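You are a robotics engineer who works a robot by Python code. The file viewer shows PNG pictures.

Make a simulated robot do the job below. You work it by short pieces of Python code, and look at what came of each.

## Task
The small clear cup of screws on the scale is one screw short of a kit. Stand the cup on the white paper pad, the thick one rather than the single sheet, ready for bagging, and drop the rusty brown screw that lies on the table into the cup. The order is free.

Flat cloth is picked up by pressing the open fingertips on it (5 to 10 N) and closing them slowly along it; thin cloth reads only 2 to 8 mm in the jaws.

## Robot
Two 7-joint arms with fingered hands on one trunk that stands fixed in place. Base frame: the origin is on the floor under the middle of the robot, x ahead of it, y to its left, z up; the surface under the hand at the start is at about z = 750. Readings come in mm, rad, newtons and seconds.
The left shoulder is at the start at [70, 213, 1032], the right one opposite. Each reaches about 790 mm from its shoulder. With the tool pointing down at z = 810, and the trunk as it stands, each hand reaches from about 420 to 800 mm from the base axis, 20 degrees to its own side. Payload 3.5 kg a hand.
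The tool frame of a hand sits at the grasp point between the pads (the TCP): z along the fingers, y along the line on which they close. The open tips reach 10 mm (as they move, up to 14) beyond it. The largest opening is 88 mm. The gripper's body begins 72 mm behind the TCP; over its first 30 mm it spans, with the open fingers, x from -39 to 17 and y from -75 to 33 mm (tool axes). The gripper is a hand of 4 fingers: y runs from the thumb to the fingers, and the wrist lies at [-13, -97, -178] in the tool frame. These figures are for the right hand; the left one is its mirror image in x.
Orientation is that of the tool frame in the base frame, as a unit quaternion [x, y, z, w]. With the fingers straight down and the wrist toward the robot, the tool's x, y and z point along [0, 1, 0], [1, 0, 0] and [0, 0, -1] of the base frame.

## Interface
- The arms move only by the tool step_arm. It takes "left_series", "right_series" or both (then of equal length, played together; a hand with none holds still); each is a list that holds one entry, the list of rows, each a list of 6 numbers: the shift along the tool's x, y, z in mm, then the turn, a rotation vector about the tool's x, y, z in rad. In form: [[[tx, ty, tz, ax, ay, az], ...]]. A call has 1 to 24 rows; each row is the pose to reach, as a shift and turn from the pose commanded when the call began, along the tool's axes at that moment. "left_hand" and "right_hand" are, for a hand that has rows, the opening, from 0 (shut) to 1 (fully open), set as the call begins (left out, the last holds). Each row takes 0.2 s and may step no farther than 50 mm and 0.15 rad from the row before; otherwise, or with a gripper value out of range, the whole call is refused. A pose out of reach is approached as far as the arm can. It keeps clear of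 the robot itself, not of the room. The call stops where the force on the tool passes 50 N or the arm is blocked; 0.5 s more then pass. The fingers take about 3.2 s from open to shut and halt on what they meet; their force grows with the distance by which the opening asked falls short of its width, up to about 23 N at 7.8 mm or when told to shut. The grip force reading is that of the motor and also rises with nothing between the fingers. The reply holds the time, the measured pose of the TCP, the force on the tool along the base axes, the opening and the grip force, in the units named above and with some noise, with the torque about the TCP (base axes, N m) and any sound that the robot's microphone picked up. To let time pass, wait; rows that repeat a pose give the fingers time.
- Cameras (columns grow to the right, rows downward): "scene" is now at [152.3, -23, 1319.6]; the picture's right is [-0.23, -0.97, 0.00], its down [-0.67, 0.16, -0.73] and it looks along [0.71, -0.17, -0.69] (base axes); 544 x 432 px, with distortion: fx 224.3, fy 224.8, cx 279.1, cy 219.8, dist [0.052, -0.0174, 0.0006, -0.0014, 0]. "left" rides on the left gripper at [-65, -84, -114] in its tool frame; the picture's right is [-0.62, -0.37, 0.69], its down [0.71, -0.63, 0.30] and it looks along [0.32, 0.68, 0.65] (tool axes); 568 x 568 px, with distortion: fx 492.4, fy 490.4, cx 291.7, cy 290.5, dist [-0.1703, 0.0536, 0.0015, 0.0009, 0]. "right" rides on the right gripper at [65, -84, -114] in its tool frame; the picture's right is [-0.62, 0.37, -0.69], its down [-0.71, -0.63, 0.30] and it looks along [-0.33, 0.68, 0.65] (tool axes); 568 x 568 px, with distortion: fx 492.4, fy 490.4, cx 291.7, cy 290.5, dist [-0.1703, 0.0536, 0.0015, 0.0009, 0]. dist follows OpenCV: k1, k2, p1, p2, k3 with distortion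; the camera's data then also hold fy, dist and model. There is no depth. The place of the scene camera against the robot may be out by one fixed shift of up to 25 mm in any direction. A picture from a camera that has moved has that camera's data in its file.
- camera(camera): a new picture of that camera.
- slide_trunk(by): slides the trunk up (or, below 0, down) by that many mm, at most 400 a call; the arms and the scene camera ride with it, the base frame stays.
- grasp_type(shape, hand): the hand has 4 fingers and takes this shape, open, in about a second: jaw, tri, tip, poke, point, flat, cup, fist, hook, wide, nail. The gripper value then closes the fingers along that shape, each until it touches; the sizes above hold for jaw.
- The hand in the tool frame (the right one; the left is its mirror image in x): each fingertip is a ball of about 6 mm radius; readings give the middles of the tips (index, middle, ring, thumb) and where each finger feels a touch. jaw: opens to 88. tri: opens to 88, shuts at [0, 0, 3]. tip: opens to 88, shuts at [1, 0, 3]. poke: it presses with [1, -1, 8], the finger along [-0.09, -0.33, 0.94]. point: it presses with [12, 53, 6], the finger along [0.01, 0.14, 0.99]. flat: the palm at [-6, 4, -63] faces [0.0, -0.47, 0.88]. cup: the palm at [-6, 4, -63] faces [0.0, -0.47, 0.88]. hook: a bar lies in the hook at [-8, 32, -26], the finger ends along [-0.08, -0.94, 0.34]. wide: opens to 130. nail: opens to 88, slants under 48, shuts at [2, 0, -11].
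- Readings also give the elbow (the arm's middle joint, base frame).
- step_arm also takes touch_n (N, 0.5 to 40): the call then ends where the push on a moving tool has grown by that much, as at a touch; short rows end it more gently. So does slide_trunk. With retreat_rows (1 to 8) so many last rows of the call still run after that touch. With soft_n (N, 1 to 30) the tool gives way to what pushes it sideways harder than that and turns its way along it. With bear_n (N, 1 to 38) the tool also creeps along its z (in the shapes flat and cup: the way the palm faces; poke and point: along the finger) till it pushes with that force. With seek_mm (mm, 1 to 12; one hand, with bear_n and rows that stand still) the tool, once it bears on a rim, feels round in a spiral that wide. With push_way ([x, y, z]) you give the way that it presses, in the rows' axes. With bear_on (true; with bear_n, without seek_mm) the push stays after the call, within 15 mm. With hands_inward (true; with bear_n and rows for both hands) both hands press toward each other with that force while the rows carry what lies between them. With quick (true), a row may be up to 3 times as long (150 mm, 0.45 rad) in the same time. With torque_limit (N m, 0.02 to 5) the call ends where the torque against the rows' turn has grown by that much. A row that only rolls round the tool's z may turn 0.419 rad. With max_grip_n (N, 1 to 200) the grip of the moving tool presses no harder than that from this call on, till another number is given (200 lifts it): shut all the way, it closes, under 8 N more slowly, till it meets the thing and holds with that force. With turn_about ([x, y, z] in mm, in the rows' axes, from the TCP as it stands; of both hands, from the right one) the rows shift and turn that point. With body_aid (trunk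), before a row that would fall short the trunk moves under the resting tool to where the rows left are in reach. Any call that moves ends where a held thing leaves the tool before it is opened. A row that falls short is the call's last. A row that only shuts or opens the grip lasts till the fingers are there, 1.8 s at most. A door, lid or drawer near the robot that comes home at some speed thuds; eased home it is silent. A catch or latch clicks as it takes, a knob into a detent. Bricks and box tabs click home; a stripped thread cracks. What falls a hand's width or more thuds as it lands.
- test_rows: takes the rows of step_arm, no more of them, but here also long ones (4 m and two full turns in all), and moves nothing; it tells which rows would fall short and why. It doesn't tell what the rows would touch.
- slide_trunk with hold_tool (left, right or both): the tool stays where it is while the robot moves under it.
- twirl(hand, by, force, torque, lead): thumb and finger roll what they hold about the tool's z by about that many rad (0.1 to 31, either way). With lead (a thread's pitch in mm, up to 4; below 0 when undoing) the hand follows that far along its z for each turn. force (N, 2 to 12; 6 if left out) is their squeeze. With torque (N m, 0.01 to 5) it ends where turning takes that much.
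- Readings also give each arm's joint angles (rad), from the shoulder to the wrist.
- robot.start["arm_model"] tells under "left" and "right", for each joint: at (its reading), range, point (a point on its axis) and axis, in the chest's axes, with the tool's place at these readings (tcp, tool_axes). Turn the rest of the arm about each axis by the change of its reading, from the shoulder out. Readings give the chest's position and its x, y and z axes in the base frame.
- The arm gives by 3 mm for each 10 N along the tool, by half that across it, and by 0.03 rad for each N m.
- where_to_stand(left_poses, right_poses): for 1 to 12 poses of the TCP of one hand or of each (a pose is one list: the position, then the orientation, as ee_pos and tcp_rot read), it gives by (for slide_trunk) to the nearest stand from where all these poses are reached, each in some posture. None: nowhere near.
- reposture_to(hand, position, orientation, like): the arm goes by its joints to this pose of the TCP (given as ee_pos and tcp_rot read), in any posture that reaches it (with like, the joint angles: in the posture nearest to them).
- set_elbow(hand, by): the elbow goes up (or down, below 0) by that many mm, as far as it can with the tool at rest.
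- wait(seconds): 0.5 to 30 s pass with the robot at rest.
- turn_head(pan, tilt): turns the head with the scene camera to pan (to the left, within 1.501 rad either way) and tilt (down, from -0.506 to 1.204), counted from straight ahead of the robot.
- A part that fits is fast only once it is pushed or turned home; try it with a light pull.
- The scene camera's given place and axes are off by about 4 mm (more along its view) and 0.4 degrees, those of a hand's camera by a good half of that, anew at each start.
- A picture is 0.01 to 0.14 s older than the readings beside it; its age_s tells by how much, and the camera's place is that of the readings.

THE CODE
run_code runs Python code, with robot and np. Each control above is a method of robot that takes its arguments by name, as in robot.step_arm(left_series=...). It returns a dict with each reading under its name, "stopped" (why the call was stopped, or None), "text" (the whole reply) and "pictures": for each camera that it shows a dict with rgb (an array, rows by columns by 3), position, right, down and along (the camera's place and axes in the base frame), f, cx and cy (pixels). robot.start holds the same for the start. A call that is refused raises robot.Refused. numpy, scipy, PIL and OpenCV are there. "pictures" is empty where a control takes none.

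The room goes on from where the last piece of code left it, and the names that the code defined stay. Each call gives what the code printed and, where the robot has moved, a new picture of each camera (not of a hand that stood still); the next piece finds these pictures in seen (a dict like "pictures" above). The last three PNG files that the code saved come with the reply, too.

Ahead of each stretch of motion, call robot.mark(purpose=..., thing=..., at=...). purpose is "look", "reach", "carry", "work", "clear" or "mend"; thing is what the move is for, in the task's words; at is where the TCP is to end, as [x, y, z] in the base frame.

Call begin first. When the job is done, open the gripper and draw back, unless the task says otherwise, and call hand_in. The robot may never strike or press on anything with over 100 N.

Request:
begin()

```text
The code runs in /workdir/runs/start0.
time_s: 0.0
left_ee_pos: [522.0, 209.0, 1095.3]
left_tcp_rot: [0.707, 0.707, 0.0, 0.0]
left_force: [0.5, 0.0, -0.7]
left_moment: [0.0, 0.02, 0.01]
left_grip_width: 87.7
left_grip_force: 0.2
left_shape: jaw
left_fingertips: [[-5.0, 49.9, 2.5], [9.4, 49.9, 2.7], [22.4, 51.0, 0.6], [-0.2, -50.6, 0.7]]
left_joint angles: [2.77, 0.508, 0.827, 1.611, 1.1, -0.457, -0.538]
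left_elbow: [185.6, 338.6, 1274.5]
right_ee_pos: [474.2, -300.8, 1017.4]
right_tcp_rot: [0.707, 0.707, -0.001, -0.001]
right_force: [-0.1, 0.4, 0.4]
right_moment: [-0.01, 0.01, -0.03]
right_grip_width: 87.7
right_grip_force: 0.1
right_shape: jaw
right_fingertips: [[4.9, 49.0, 2.3], [-9.0, 49.3, 3.3], [-22.9, 50.5, 0.1], [-0.2, -49.6, 1.1]]
right_joint angles: [2.925, -0.192, -0.639, 2.009, -0.63, -0.358, -0.082]
right_elbow: [155.1, -171.6, 1313.2]
trunk travel left (down, up): [-595.0, 245.0]
chest position: [2.1, 0.1, 1032.1]
chest axes: [[1.0, -0.0002, -0.0025], [0.0002, 1.0, -0.0002], [0.0025, 0.0002, 1.0]]
head pan, tilt: [-0.23, 0.757]
at 0 s; pictures: scene, right, left
```

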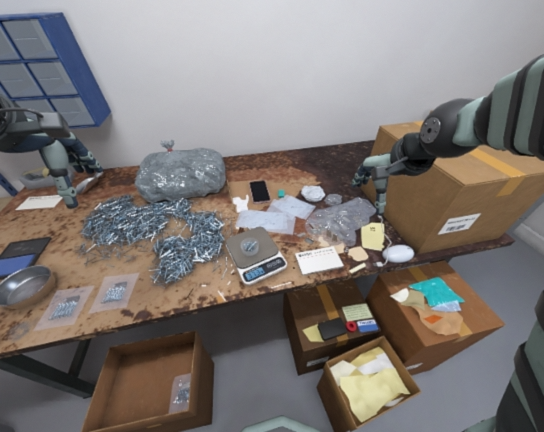

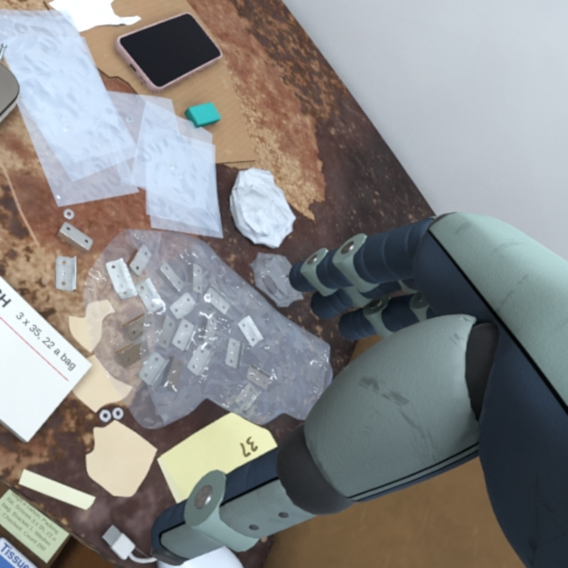

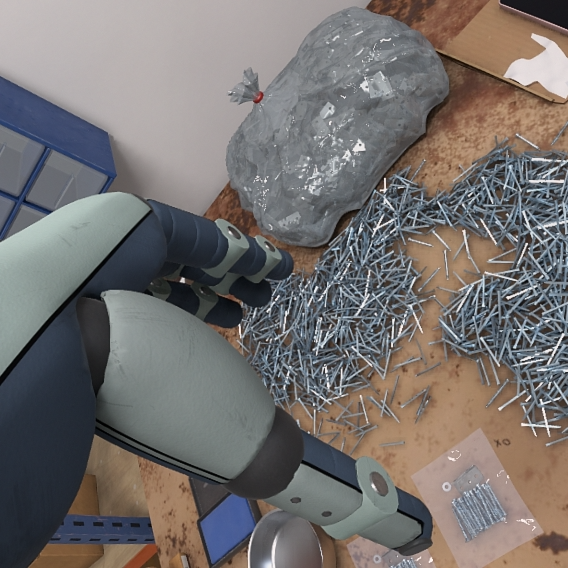

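```python
from PIL import Image
import cv2
print(robot.start.keys())
P=robot.start['pictures']
for k,v in P.items():
    print(k,{a:b for a,b in v.items() if a!='rgb'})
def zoom(p,box,s,name):
    im=Image.fromarray(np.asarray(p['rgb']).astype(np.uint8)).crop(box)
    im=im.resize((im.width*s,im.height*s),Image.BICUBIC); im.save(name)
zoom(P['scene'],(180,190,400,320),5,'a.png')
zoom(P['scene'],(0,160,240,360),4,'b.png')
print(robot.start['arm_model'])
```

```text
dict_keys(['stopped', 'text', 'time_s', 'left_ee_pos', 'left_tcp_rot', 'left_force', 'left_moment', 'left_grip_width', 'left_grip_force', 'left_shape', 'left_fingertips', 'left_joint angles', 'left_elbow', 'right_ee_pos', 'right_tcp_rot', 'right_force', 'right_moment', 'right_grip_width', 'right_grip_force', 'right_shape', 'right_fingertips', 'right_joint angles', 'right_elbow', 'trunk travel left (down, up)', 'chest position', 'chest axes', 'head pan, tilt', 'pictures', 'arm_model'])
scene {'position': array([ 152.3,  -23. , 1319.6]), 'right': array([-2.294e-01, -9.733e-01,  8.000e-04]), 'down': array([-0.67  ,  0.1573, -0.7255]), 'along': array([ 0.706 , -0.1669, -0.6882]), 'f': 224.3, 'cx': 279.1, 'cy': 219.8, 'fy': 224.8, 'dist': array([ 0.052 , -0.0174,  0.0006, -0.0014,  0.    ]), 'model': 'radial', 'age_s': 0.021}
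right {'position': array([ 390.8, -235. , 1129.2]), 'right': array([ 0.3693, -0.6196,  0.6926]), 'down': array([-0.6307, -0.7144, -0.3029]), 'along': array([ 0.6825, -0.3249, -0.6546]), 'f': 492.4, 'cx': 291.7, 'cy': 290.5, 'fy': 490.4, 'dist': array([-0.1703,  0.0536,  0.0015,  0.0009,  0.    ]), 'model': 'radial', 'age_s': 0.031}
left {'position': array([ 439.2,  143.9, 1209.3]), 'right': array([-0.3683, -0.6188, -0.6938]), 'down': array([-0.6303,  0.7148, -0.303 ]), 'along': array([ 0.6834,  0.3257, -0.6533]), 'f': 492.4, 'cx': 291.7, 'cy': 290.5, 'fy': 490.4, 'dist': array([-0.1703,  0.0536,  0.0015,  0.0009,  0.    ]), 'model': 'radial', 'age_s': 0.032}
{'left': {'at': [2.77036, 0.50754, 0.82694, 1.61164, 1.09938, -0.4578, -0.53791], 'range': [[-1.15192, 2.96706], [-0.40143, 2.56563], [-2.56563, 2.56563], [0.03491, 2.51327], [-1.46608, 1.46608], [-2.00713, 2.00713], [-3.00197, 3.00197]], 'point': [[67.4, 145.2, 0.4], [67.4, 212.7, 0.4], [95.3, 255.7, 72.6], [182.3, 337.4, 243.6], [357.8, 203.9, 279.7], [419.0, 220.3, 244.7], [452.3, 220.3, 200.9]], 'axis': [[0.0, -1.0, -0.0002], [-0.9328, -0.0001, 0.3603], [-0.3149, -0.4858, -0.8154], [0.5679, 0.5919, -0.572], [0.3457, 0.4592, 0.8183], [0.4077, -0.859, 0.3098], [-0.6054, -0.0003, 0.7959]], 'slides': [False, False, False, False, False, False, False], 'tcp': [516.6, 207.8, 67.3], 'tool_axes': [[0.0001, 1.0, 0.0004], [1.0, -0.0001, 0.0045], [0.0045, 0.0004, -1.0]]}, 'right': {'at': [2.92447, -0.19129, -0.63897, 2.00835, -0.63059, -0.35744, -0.08133], 'range': [[-1.15192, 2.96706], [-0.40143, 2.56563], [-2.56563, 2.56563], [0.03491, 2.51327], [-1.46608, 1.46608], [-2.00713, 2.00713], [-3.00197, 3.00197]], 'point': [[67.4, -145.6, 0.3], [67.4, -213.1, 0.3], [85.9, -196.3, 85.2], [152.5, -174.0, 281.6], [310.5, -311.5, 203.8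], [371.5, -313.6, 165.1], [404.8, -313.6, 121.4]], 'axis': [[0.0, -1.0, -0.0002], [0.9771, 0.0, -0.2129], [0.2091, 0.1899, 0.9593], [0.5502, 0.7881, -0.2759], [-0.5319, 0.0761, -0.8434], [-0.0649, -0.9967, -0.049], [0.6049, -0.0003, -0.7963]], 'slides': [False, False, False, False, False, False, False], 'tcp': [469.1, -301.1, -12.3], 'tool_axes': [[0.0002, 1.0, -0.0002], [1.0, -0.0002, 0.0039], [0.0039, -0.0002, -1.0]]}}
at 0 s; pictures: a.png, b.png
```

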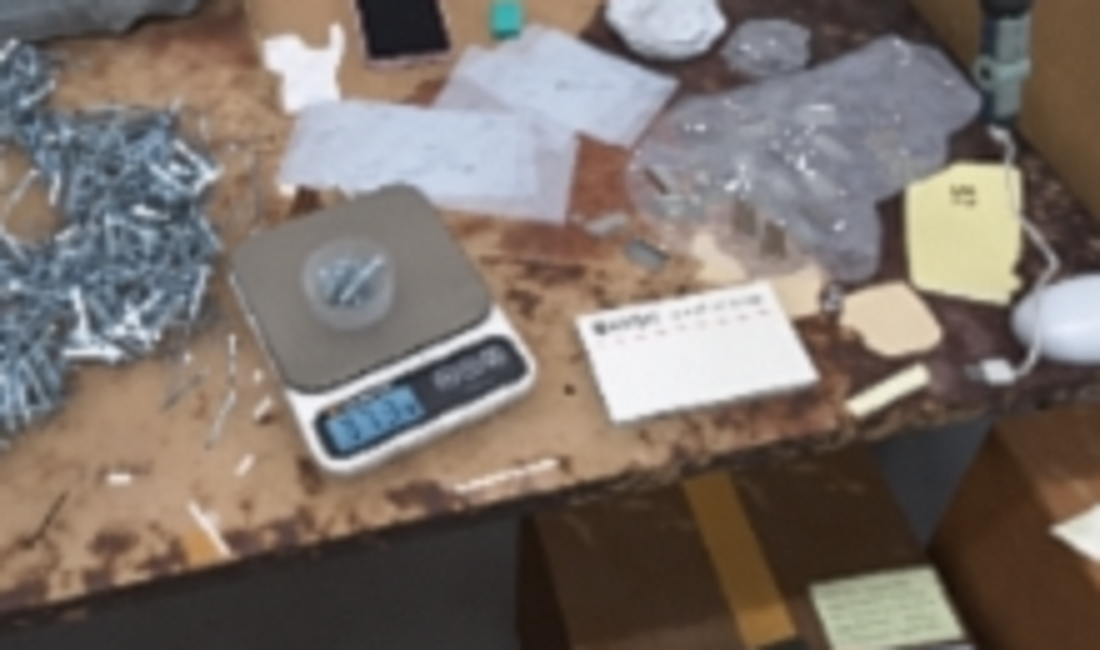

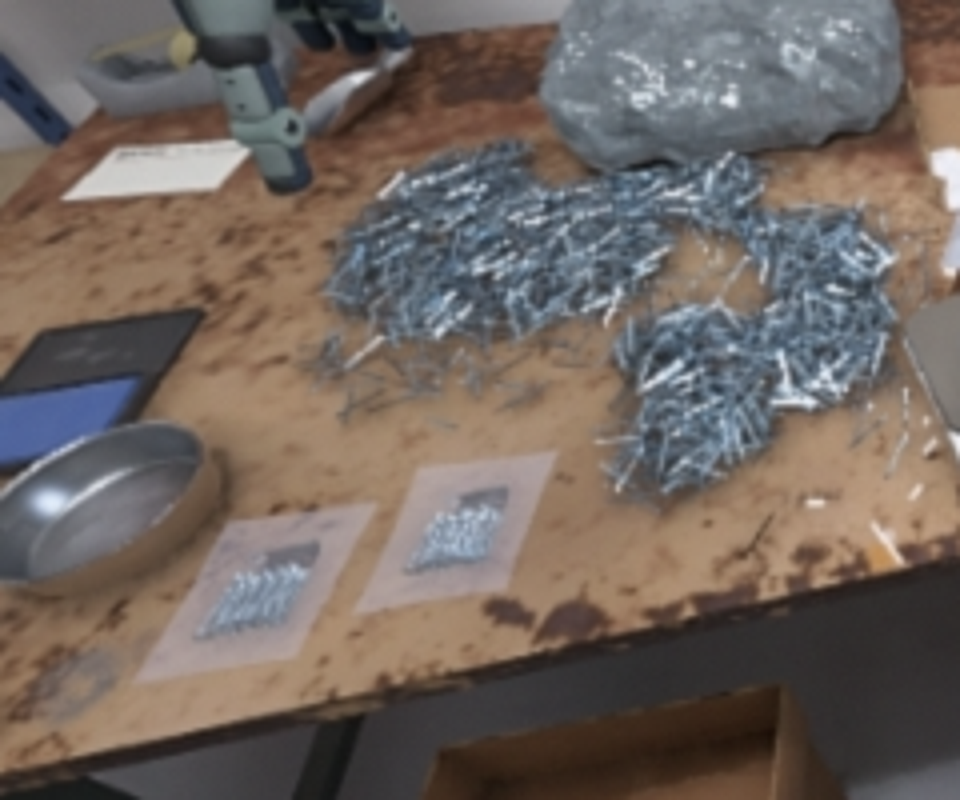

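```python
from scipy.spatial.transform import Rotation as Rot
def K(p): return np.array([[p['f'],0,p['cx']],[0,p['fy'],p['cy']],[0,0,1.]])
def Rc(p): return np.stack([p['right'],p['down'],p['along']],1)
def ray(p,u,v):
    n=cv2.undistortPointsIter(np.array([[[u,v]]],float),K(p),np.array(p['dist']),None,None,(3,100,1e-9))[0,0]
    d=Rc(p)@np.array([n[0],n[1],1.]); return np.array(p['position'],float),d/np.linalg.norm(d)
def onz(p,u,v,z):
    o,d=ray(p,u,v); return o+d*(z-o[2])/d[2]
def proj(p,X):
    X=np.atleast_2d(X).astype(float)
    c=(X-p['position'])@Rc(p)
    return cv2.projectPoints(c,np.zeros(3),np.zeros(3),K(p),np.array(p['dist']))[0][:,0]
def tri(obs):
    A=np.zeros((3,3));b=np.zeros(3);rs=[]
    for p,u,v in obs:
        o,d=ray(p,u,v);M=np.eye(3)-np.outer(d,d);A+=M;b+=M@o;rs.append((o,M))
    X=np.linalg.solve(A,b); return X,[np.linalg.norm(M@(X-o)) for o,M in rs]
np.set_printoptions(precision=3,suppress=True)
S=P['scene']
# average several scene pictures
pics=[robot.camera(camera='scene')['pictures']['scene'] for i in range(8)]
Sa=dict(pics[0]); Sa['rgb']=np.mean([p['rgb'] for p in pics],0)
print(Sa['position'])
def z2(x,y,box=(180,190),s=5): return box[0]+(x+.5)/s-.5, box[1]+(y+.5)/s-.5
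for n,(x,y),z in [('screwA',(65,495),750),('screwB',(35,540),750),('pad1',(577,317),758),('pad2',(767,281),758),('pad3',(818,378),758),('pad4',(612,421),758),('cup',(350,285),790),('sc1',(230,255),780),('sc2',(405,183),780),('sc3',(497,305),780),('sc4',(300,398),780)]:
    print(n,onz(S,*z2(x,y),z))
R0=P['right']
print(tri([(S,*z2(767,281)),(R0,91,364)]))
print(tri([(S,*z2(818,378)),(R0,26,439)]))
print(tri([(S,*z2(508,15)),(R0,203,112)]))
print(tri([(S,*z2(645,253)),(R0,66,273)]))
zoom(Sa,(220,220,295,295),12,'a.png')
zoom(Sa,(160,260,240,320),12,'b.png')
zoom(R0,(0,230,200,480),4,'c.png')
```

```text
[ 152.3  -23.  1319.6]
screwA [523.12 134.47 750.  ]
screwB [499.69  148.567 750.   ]
pad1 [ 569.684 -173.187  758.   ]
pad2 [ 569.911 -301.051  758.   ]
pad3 [ 493.338 -300.627  758.   ]
pad4 [ 492.658 -171.826  758.   ]
cup [601.088 -37.013 790.   ]
sc1 [651.56   33.238 780.   ]
sc2 [689.573 -85.578 780.   ]
sc3 [ 573.308 -122.334  780.   ]
sc4 [534.342   1.2   780.   ]
(array([ 544.324, -291.225,  785.346]), [np.float64(6.244750545587875), np.float64(6.244750545587956)])
(array([ 473.072, -290.329,  786.128]), [np.float64(4.81062691796484), np.float64(4.81062691796484)])
(array([ 867.246, -202.191,  763.453]), [np.float64(7.310156082273004), np.float64(7.310156082273082)])
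(array([ 596.028, -232.053,  765.891]), [np.float64(7.591362472294511), np.float64(7.591362472294335)])
at 0 s; pictures: a.png, b.png, c.png
```

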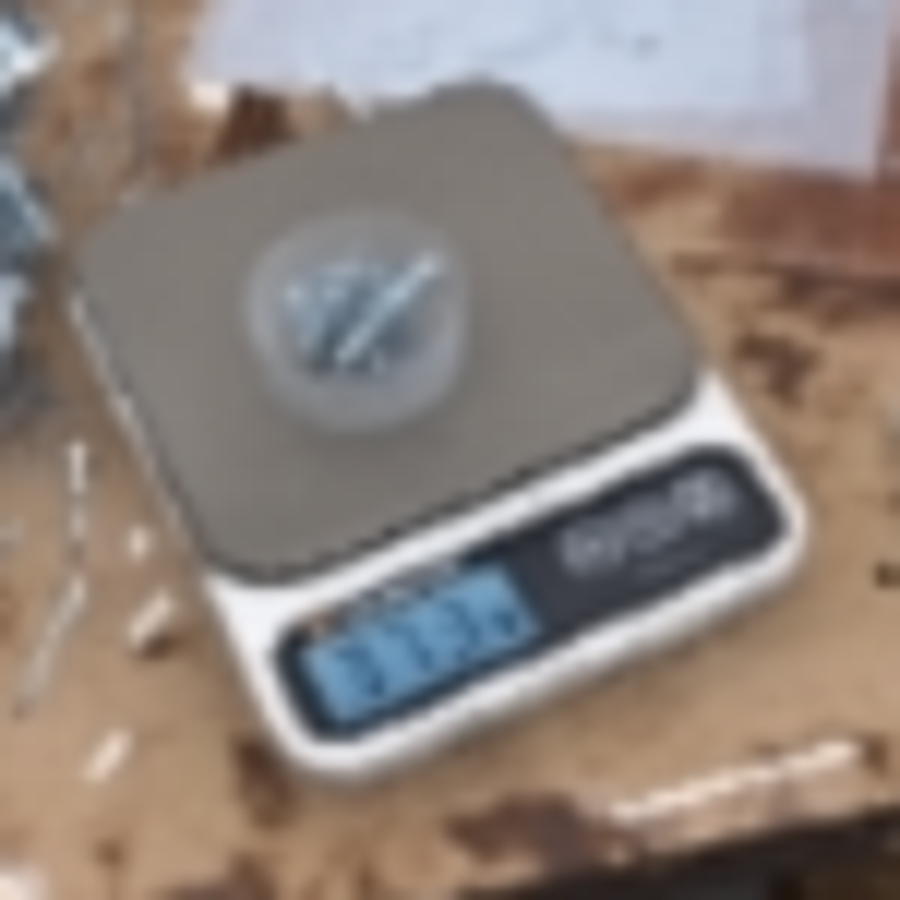

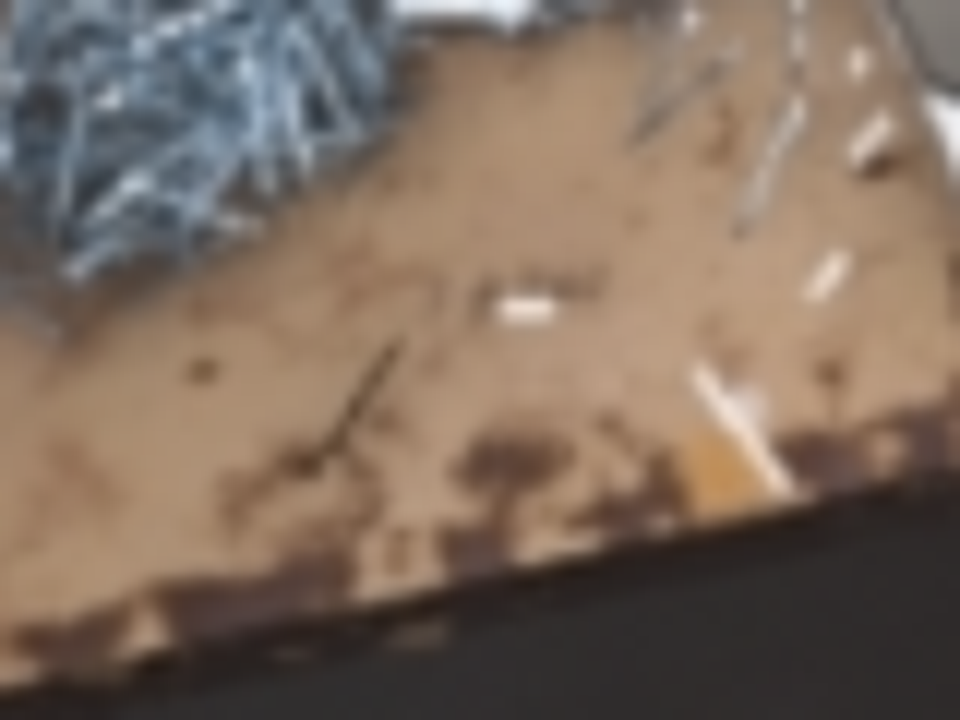

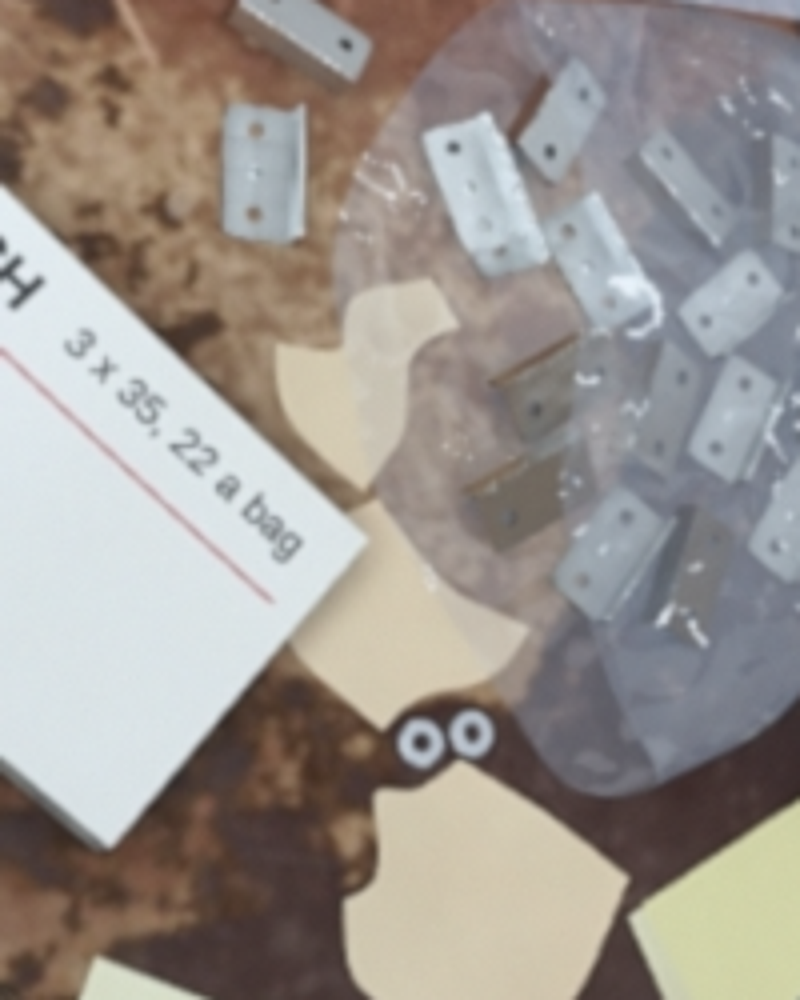

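```python
def avgpic(cam,n=6):
    ps=[robot.camera(camera=cam)['pictures'][cam] for i in range(n)]
    a=dict(ps[0]); a['rgb']=np.mean([p['rgb'] for p in ps],0)
    for k in ['position','right','down','along']: a[k]=np.mean([p[k] for p in ps],0)
    return a
La=avgpic('left');Ra=avgpic('right')
def ortho(p,z,x0,x1,y0,y1,res):
    xs=np.arange(x1,x0,-res);ys=np.arange(y1,y0,-res)
    X,Y=np.meshgrid(xs,ys,indexing='ij')
    pts=np.stack([X.ravel(),Y.ravel(),np.full(X.size,z)],1)
    c=(pts-p['position'])@Rc(p)
    x=c[:,0]/c[:,2];y=c[:,1]/c[:,2];r2=x*x+y*y
    k1,k2,p1,p2,k3=p['dist']
    f=1+k1*r2+k2*r2*r2
    u=p['f']*(x*f+2*p1*x*y+p2*(r2+2*x*x))+p['cx'];v=p['fy']*(y*f+p1*(r2+2*y*y)+2*p2*x*y)+p['cy']
    u[(c[:,2]<=0)|(r2>3)]=-100
    return cv2.remap(np.asarray(p['rgb'],np.float32),u.reshape(X.shape).astype(np.float32),v.reshape(X.shape).astype(np.float32),cv2.INTER_CUBIC).clip(0,255).astype(np.uint8)
o=[ortho(p,750,400,1000,-500,500,1.) for p in (Sa,La,Ra)]
for n,i in zip('abc',o): Image.fromarray(i).save(n+'.png')
```

```text
at 0 s; pictures: a.png, b.png, c.png
```

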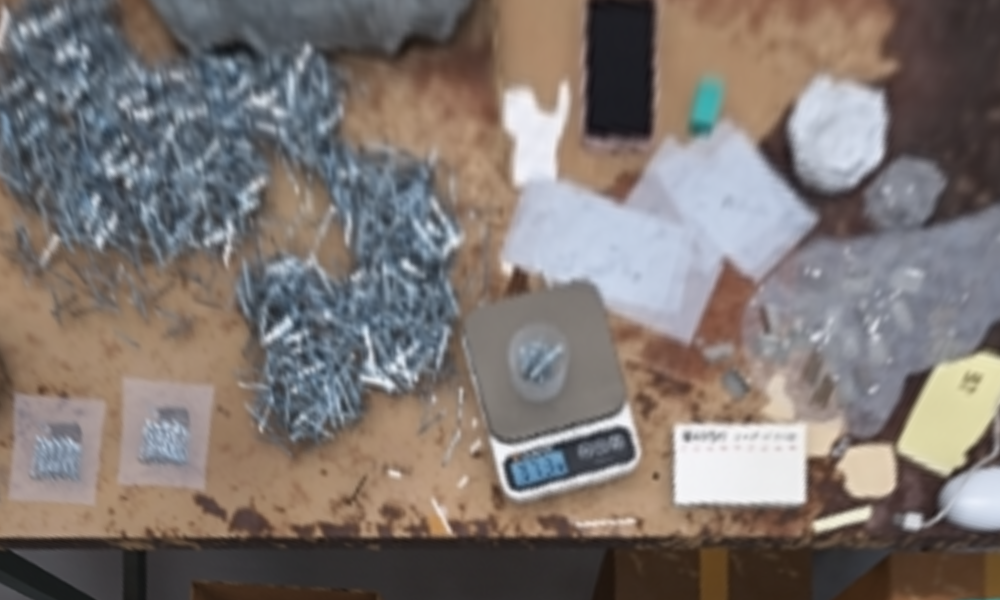

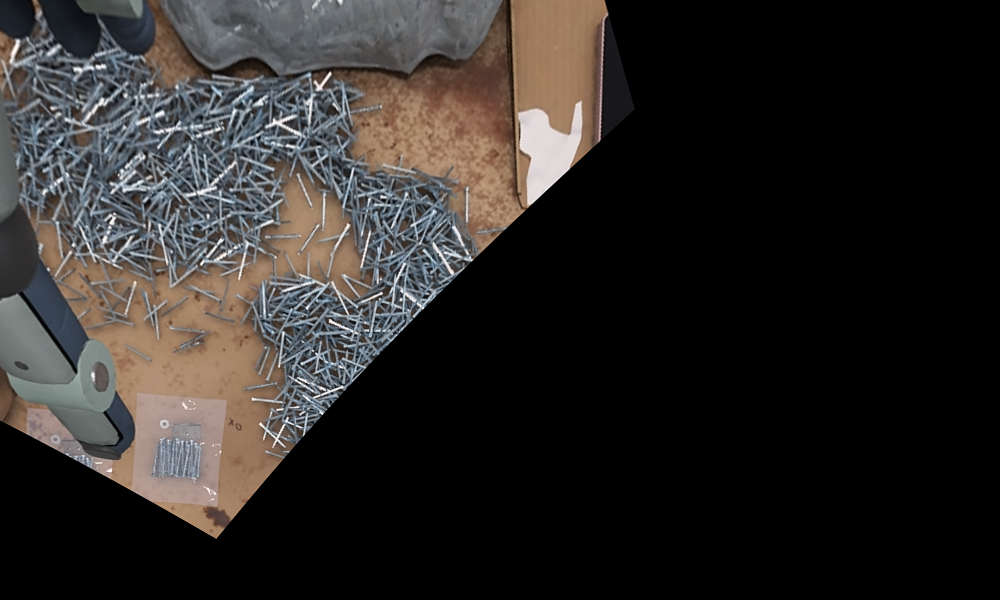

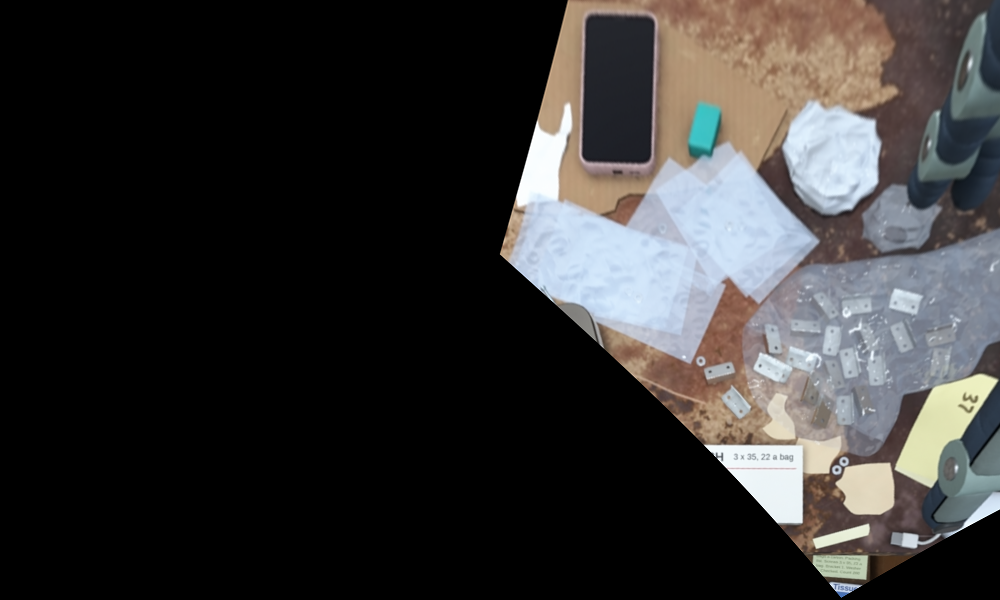

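```python
R_DOWN=Rot.from_matrix(np.array([[0,1,0],[1,0,0],[0,0,-1.]]).T)
def yawR(deg): return Rot.from_euler('z',deg,degrees=True)*R_DOWN
last=robot.start
def pose(h,r=None):
    r=r or last
    return np.array(r[h+'_ee_pos'],float),Rot.from_quat(r[h+'_tcp_rot'])
def rows_from(p0,R0,poses):
    return [list(map(float,np.r_[R0.inv().apply(np.array(p)-p0),(R0.inv()*R).as_rotvec()])) for p,R in poses]
for h in ['left','right']:
  for yaw in [59,-121]:
    p0,R0_=pose(h)
    rows=rows_from(p0,R0_,[([494,133,860],yawR(yaw)),([494,133,750],yawR(yaw))])
    try:
        t=robot.test_rows(**{h+'_series':[rows]})
        print(h,yaw,t['text'])
    except Exception as e: print(h,yaw,e)
```

```text
left 59 every row is in reach
left fingertips at the last pose, as now bent (base frame): [[523.0, 171.0, 749.0], [511.0, 180.0, 748.0], [499.0, 187.0, 751.0], [467.0, 89.0, 750.0]]
left -121 every row is in reach
left fingertips at the last pose, as now bent (base frame): [[464.0, 93.0, 749.0], [475.0, 85.0, 748.0], [487.0, 77.0, 751.0], [519.0, 175.0, 750.0]]
right 59 every row is in reach
right fingertips at the last pose, as now bent (base frame): [[515.0, 177.0, 748.0], [527.0, 171.0, 747.0], [539.0, 164.0, 750.0], [468.0, 90.0, 749.0]]
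right -121 right hand would fall short: row 1, 2 (row 1: the arm would meet the robot's body; short by 421.0 mm and 1.92 rad; no clear posture reaches the last pose from here; with body_aid the robot looks for a place from which the rows are in reach)
right fingertips at the last pose, as now bent (base frame): [[473.0, 88.0, 748.0], [460.0, 95.0, 747.0], [448.0, 102.0, 750.0], [520.0, 176.0, 749.0]]
at 0 s; pictures: scene
```

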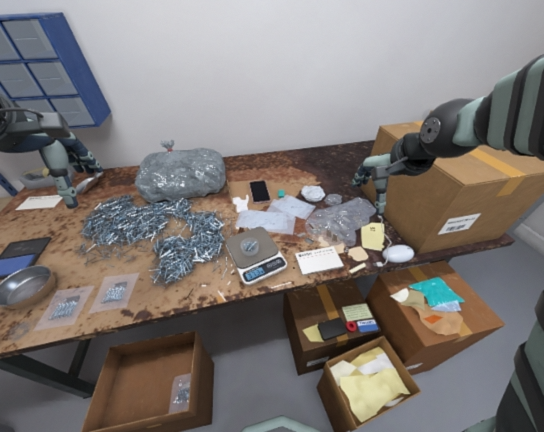

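```python
from scipy.spatial.transform import Slerp
pR,RR=pose('right')
camT=RR.inv().apply(Ra['position']-pR); camR=RR.inv().as_matrix()@Rc(Ra)
print(camT,camR)
def fakecam(p,R):
    c=dict(Ra); M=R.as_matrix()@camR
    c['position']=np.array(p)+R.apply(camT); c['right'],c['down'],c['along']=M[:,0],M[:,1],M[:,2]; return c
pts={'cup':[583,-42,795],'screw':[494,133,752],'pad1':[552,-175,760],'pad4':[475,-175,760]}
goal=np.array([494,133,810.])
for s in np.arange(0.1,1.01,.1):
    p=pR+(goal-pR)*s; p[2]=pR[2]+(goal[2]-pR[2])*s**1.3
    c=fakecam(p,yawR(59*s))
    print(round(s,1),p,{k:proj(c,v)[0].round() for k,v in pts.items()})
```

```text
[  65.8    -83.716 -111.564] [[-0.62  -0.714 -0.325]
 [ 0.367 -0.63   0.684]
 [-0.694  0.305  0.653]]
0.1 [ 476.18  -257.42  1007.005] {'cup': array([-38., 102.]), 'screw': array([-657., -195.]), 'pad1': array([ 31., 288.]), 'pad4': array([-57., 353.])}
0.2 [ 478.16  -214.04   991.805] {'cup': array([ 34., 145.]), 'screw': array([-303.,  -37.]), 'pad1': array([ 86., 334.]), 'pad4': array([ -3., 397.])}
0.3 [ 480.14  -170.66   974.042] {'cup': array([ 97., 193.]), 'screw': array([-165.,   25.]), 'pad1': array([134., 387.]), 'pad4': array([ 43., 450.])}
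0.4 [ 482.12  -127.28   954.379] {'cup': array([155., 247.]), 'screw': array([-84.,  66.]), 'pad1': array([177., 449.]), 'pad4': array([ 82., 513.])}
0.5 [484.1   -83.9   933.169] {'cup': array([207., 309.]), 'screw': array([-22., 105.]), 'pad1': array([214., 522.]), 'pad4': array([115., 590.])}
0.6 [486.08  -40.52  910.641] {'cup': array([256., 381.]), 'screw': array([ 30., 148.]), 'pad1': array([247., 607.]), 'pad4': array([139., 686.])}
0.7 [488.06    2.86  886.952] {'cup': array([301., 466.]), 'screw': array([ 75., 196.]), 'pad1': array([273., 714.]), 'pad4': array([149., 828.])}
0.8 [490.04   46.24  862.224] {'cup': array([344., 569.]), 'screw': array([114., 252.]), 'pad1': array([293., 883.]), 'pad4': array([  98., 1260.])}
0.9 [492.02   89.62  836.548] {'cup': array([385., 701.]), 'screw': array([147., 321.]), 'pad1': array([ 314., 1607.]), 'pad4': array([-801., 6690.])}
1.0 [494. 133. 810.] {'cup': array([443., 961.]), 'screw': array([174., 407.]), 'pad1': array([  418., 16367.]), 'pad4': array([-96748., 580545.])}
at 0 s; pictures: none, as the robot has not moved
```

```python
cmd={'right':pose('right')}
def show(r,h='right'):
    print('t',r['time_s'],'stopped',r['stopped'])
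    for k in ['ee_pos','tcp_rot','force','moment','grip_width','grip_force','fingertips','joint angles','elbow']:
        print(' ',k,r.get(h+'_'+k))
    for k in r:
        if k not in('text','pictures','stopped','time_s','chest axes','head pan, tilt') and not k.startswith('left_') and k[6:] not in ['ee_pos','tcp_rot','force','moment','grip_width','grip_force','fingertips','joint angles','elbow']: print(' ',k,r[k])
def play(poses,hand=None,h='right',**kw):
    global last
    p0,R0=cmd[h]
    a={h+'_series':[rows_from(p0,R0,poses)]}
    if hand is not None: a[h+'_hand']=float(hand)
    r=robot.step_arm(**a,**kw); last=r
    if r['stopped'] or 'bear_n' in kw: cmd[h]=pose(h,r)
    else: cmd[h]=(np.array(poses[-1][0],float),poses[-1][1])
    return r
def ease(n): 
    t=np.arange(1,n+1)/n; return 0.5*t+0.5*(3*t*t-2*t**3)
def line(p1,R1,n,h='right'):
    p0,R0=cmd[h]; sl=Slerp([0,1],Rot.concatenate([R0,R1]))
    return [(p0+(np.array(p1)-p0)*s,sl(min(s,1))) for s in ease(n)]
robot.mark(purpose='reach',thing='rusty brown screw',at=[494,133,756])
r=robot.grasp_type(shape='nail',hand='right'); last=r; show(r)
r=play(line([486,-40,905],yawR(36),10),hand=0.2); show(r)
R1=avgpic('right'); S1=avgpic('scene')
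zoom(R1,(0,0,568,568),2,'a.png')
```

```text
t 0.9 stopped None
  ee_pos [474.2, -300.8, 1017.3]
  tcp_rot [0.707, 0.707, -0.001, -0.001]
  force [0.1, 0.2, 0.1]
  moment [0.02, 0.0, -0.01]
  grip_width 88.1
  grip_force 0.1
  fingertips [[0.7, 49.3, 2.7], [-6.5, -2.4, -35.1], [-20.6, -6.3, -44.0], [-0.2, -49.6, 1.1]]
  joint angles [2.923, -0.192, -0.639, 2.007, -0.63, -0.358, -0.08]
  elbow [155.1, -171.6, 1313.2]
  right_shape nail
  trunk travel left (down, up) [-595.0, 245.0]
  chest position [2.1, 0.1, 1032.1]
t 3.9 stopped None
  ee_pos [486.9, -40.9, 904.9]
  tcp_rot [0.454, 0.891, -0.001, 0.002]
  force [-0.2, -0.2, -0.5]
  moment [0.0, -0.03, -0.03]
  grip_width 17.5
  grip_force 0.1
  fingertips [[2.3, 15.0, -10.2], [-6.7, -2.5, -39.1], [-20.8, -5.9, -45.8], [1.9, -14.7, -11.9]]
  joint angles [2.737, -0.14, 0.202, 2.021, -0.264, -0.073, -0.269]
  elbow [213.0, -166.5, 1288.3]
  right_shape nail
  right joints allow a turn about the tool's z of [0.524, -1.745]
  trunk travel left (down, up) [-595.0, 245.0]
  chest position [2.4, 0.6, 1032.4]
at 4 s; pictures: scene, right, a.png
```

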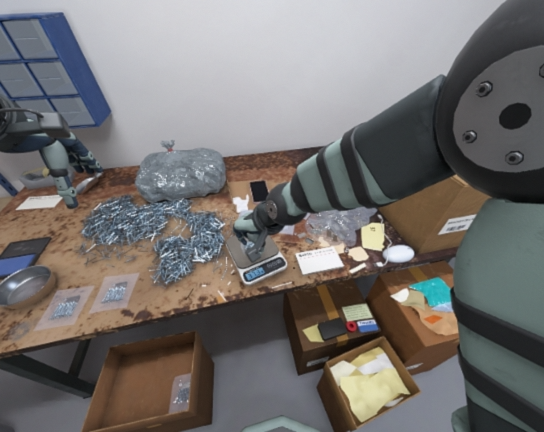

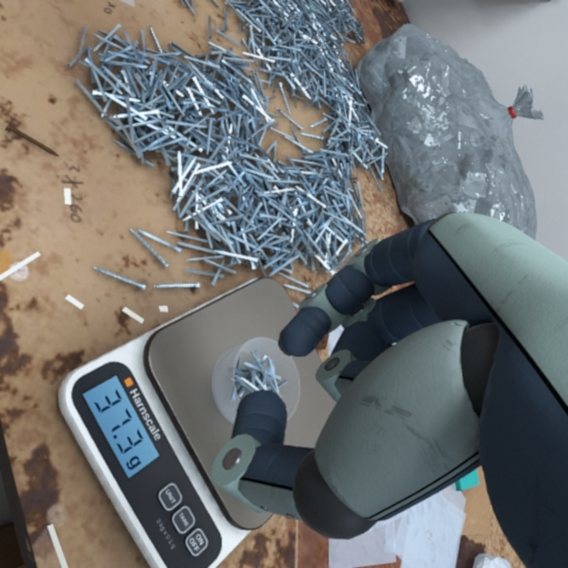

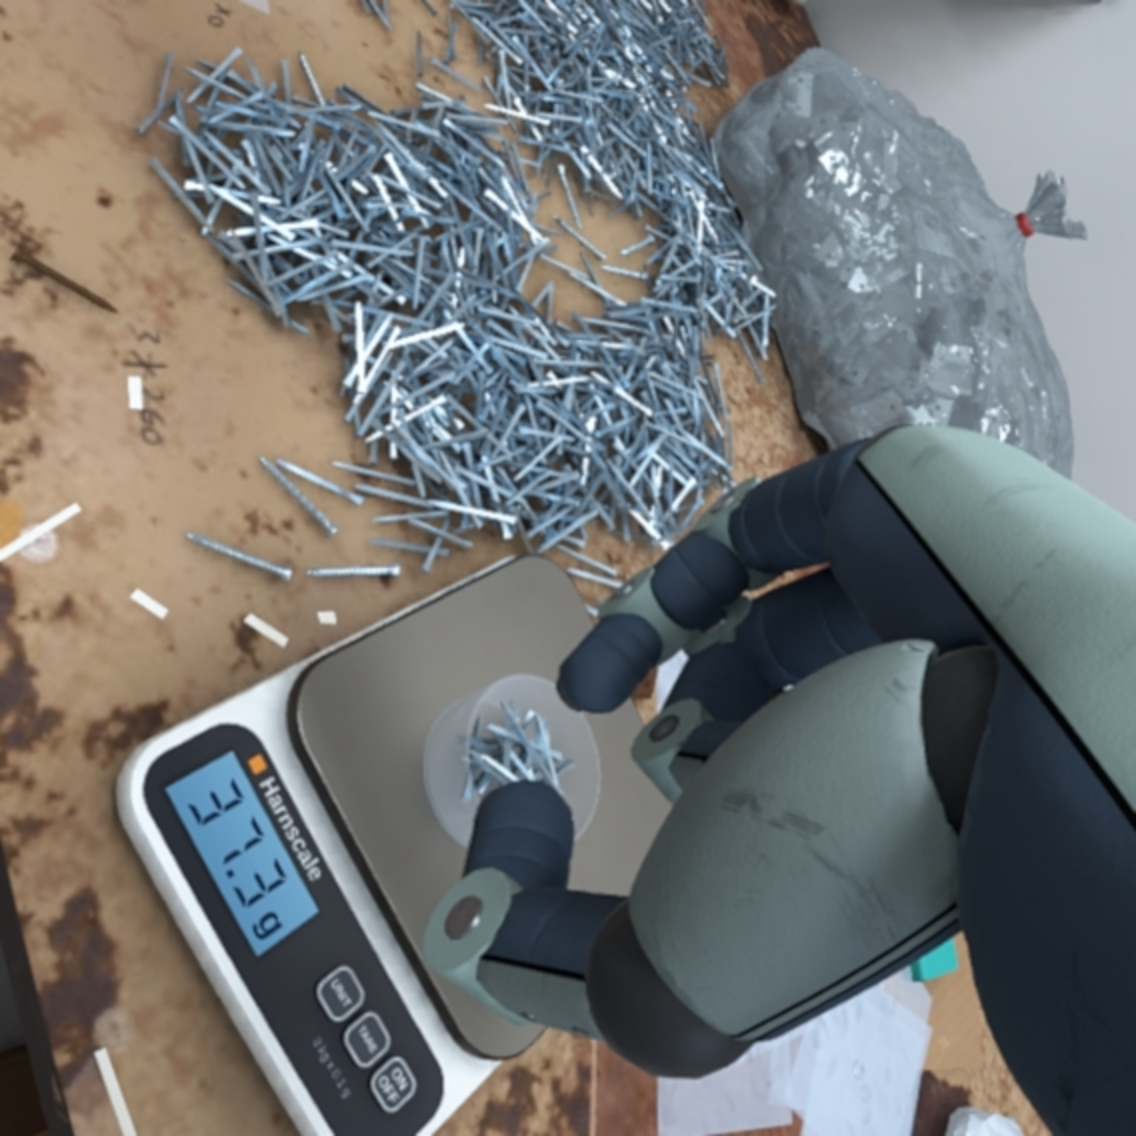

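```python
print(onz(R1,7,127.5,752),onz(R1,57.5,155,751))
print('X0',tri([(La,502,443),(R1,109.5,7)]))
Image.fromarray(ortho(R1,750,430,730,-150,300,.4)).save('a.png')
zoom(R1,(190,320,330,440),8,'b.png')
Image.fromarray(ortho(Sa,750,430,730,-150,300,.4)).save('c.png')
```

```text
[479.171 142.575 752.   ] [508.55  126.892 751.   ]
X0 (array([572.447, 265.395, 753.336]), [np.float64(1.5676292476398936), np.float64(1.567629247640036)])
at 4 s; pictures: a.png, b.png, c.png
```

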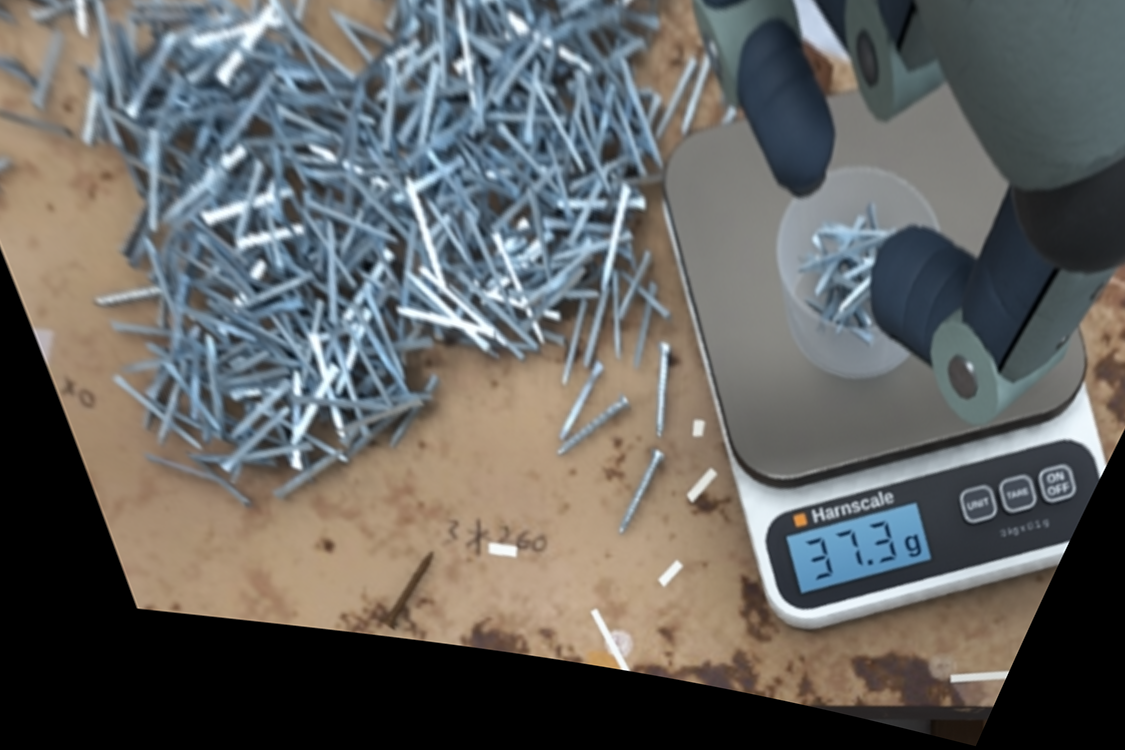

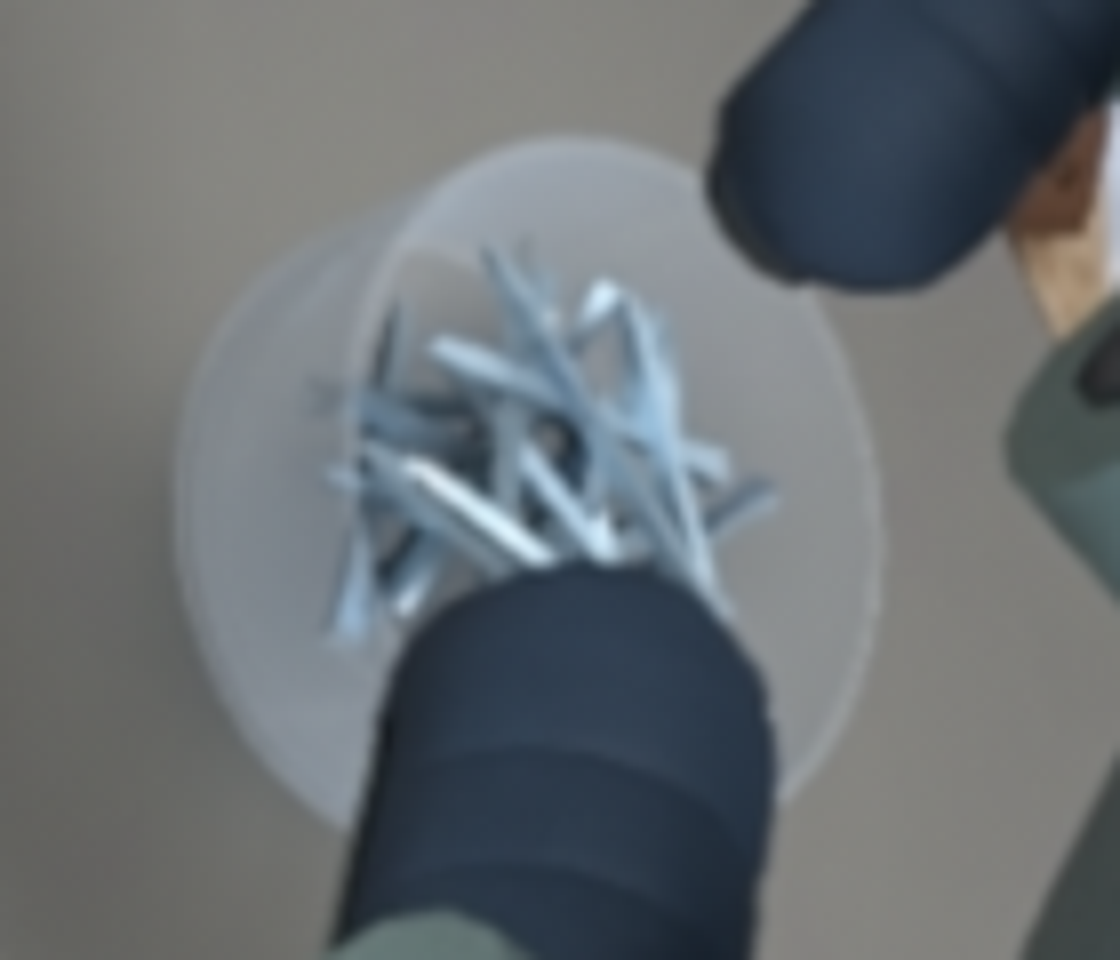

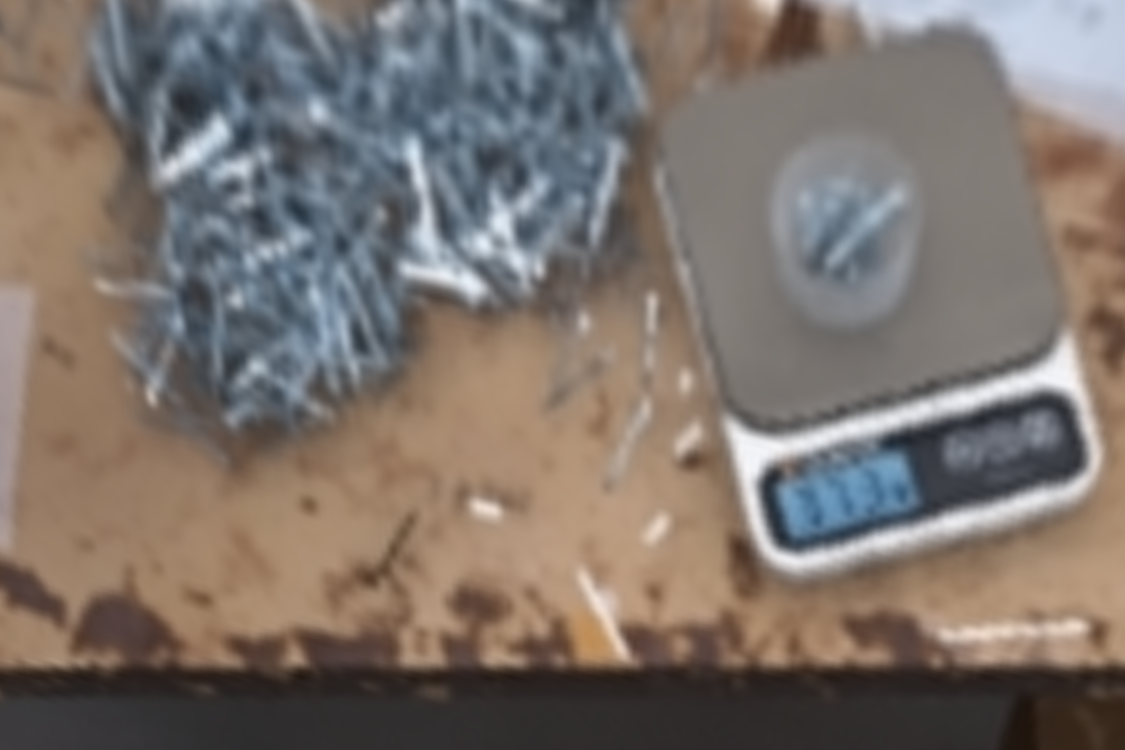

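```python
def bez(ctrl,R1_,n,h='right'):
    p0,R0=cmd[h]; sl=Slerp([0,1],Rot.concatenate([R0,R1_]))
    out=[]
    for s in ease(n):
        q=[p0]+[np.array(c,float) for c in ctrl]
        while len(q)>1: q=[a+(b-a)*s for a,b in zip(q[:-1],q[1:])]
        out.append((q[0],sl(min(s,1))))
    return out
robot.mark(purpose='reach',thing='rusty brown screw',at=[494,134,750])
r=play(bez([[493,110,860],[494.5,134.4,782]],yawR(62),9),hand=0.2); show(r)
R2=avgpic('right'); S2=avgpic('scene')
zoom(R2,(0,0,568,568),2,'a.png')
Image.fromarray(np.hstack([ortho(p,750,440,580,60,200,.25) for p in (R1,R2)])).save('b.png')
```

```text
t 6.2 stopped None
  ee_pos [493.8, 134.3, 781.4]
  tcp_rot [0.24, 0.971, 0.002, 0.0]
  force [0.0, 0.3, -0.2]
  moment [-0.01, -0.04, 0.03]
  grip_width 17.5
  grip_force 0.0
  fingertips [[2.3, 15.0, -10.2], [-6.7, -2.5, -39.1], [-20.8, -5.9, -45.8], [1.9, -14.7, -11.9]]
  joint angles [2.129, -0.232, 0.597, 1.513, 0.0, -0.108, -0.675]
  elbow [323.5, -129.9, 1160.9]
  right_shape nail
  right joints allow a turn about the tool's z of [0.524, -1.222]
  trunk travel left (down, up) [-595.0, 245.0]
  chest position [3.4, 2.7, 1031.7]
at 6 s; pictures: scene, right, a.png, b.png
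```

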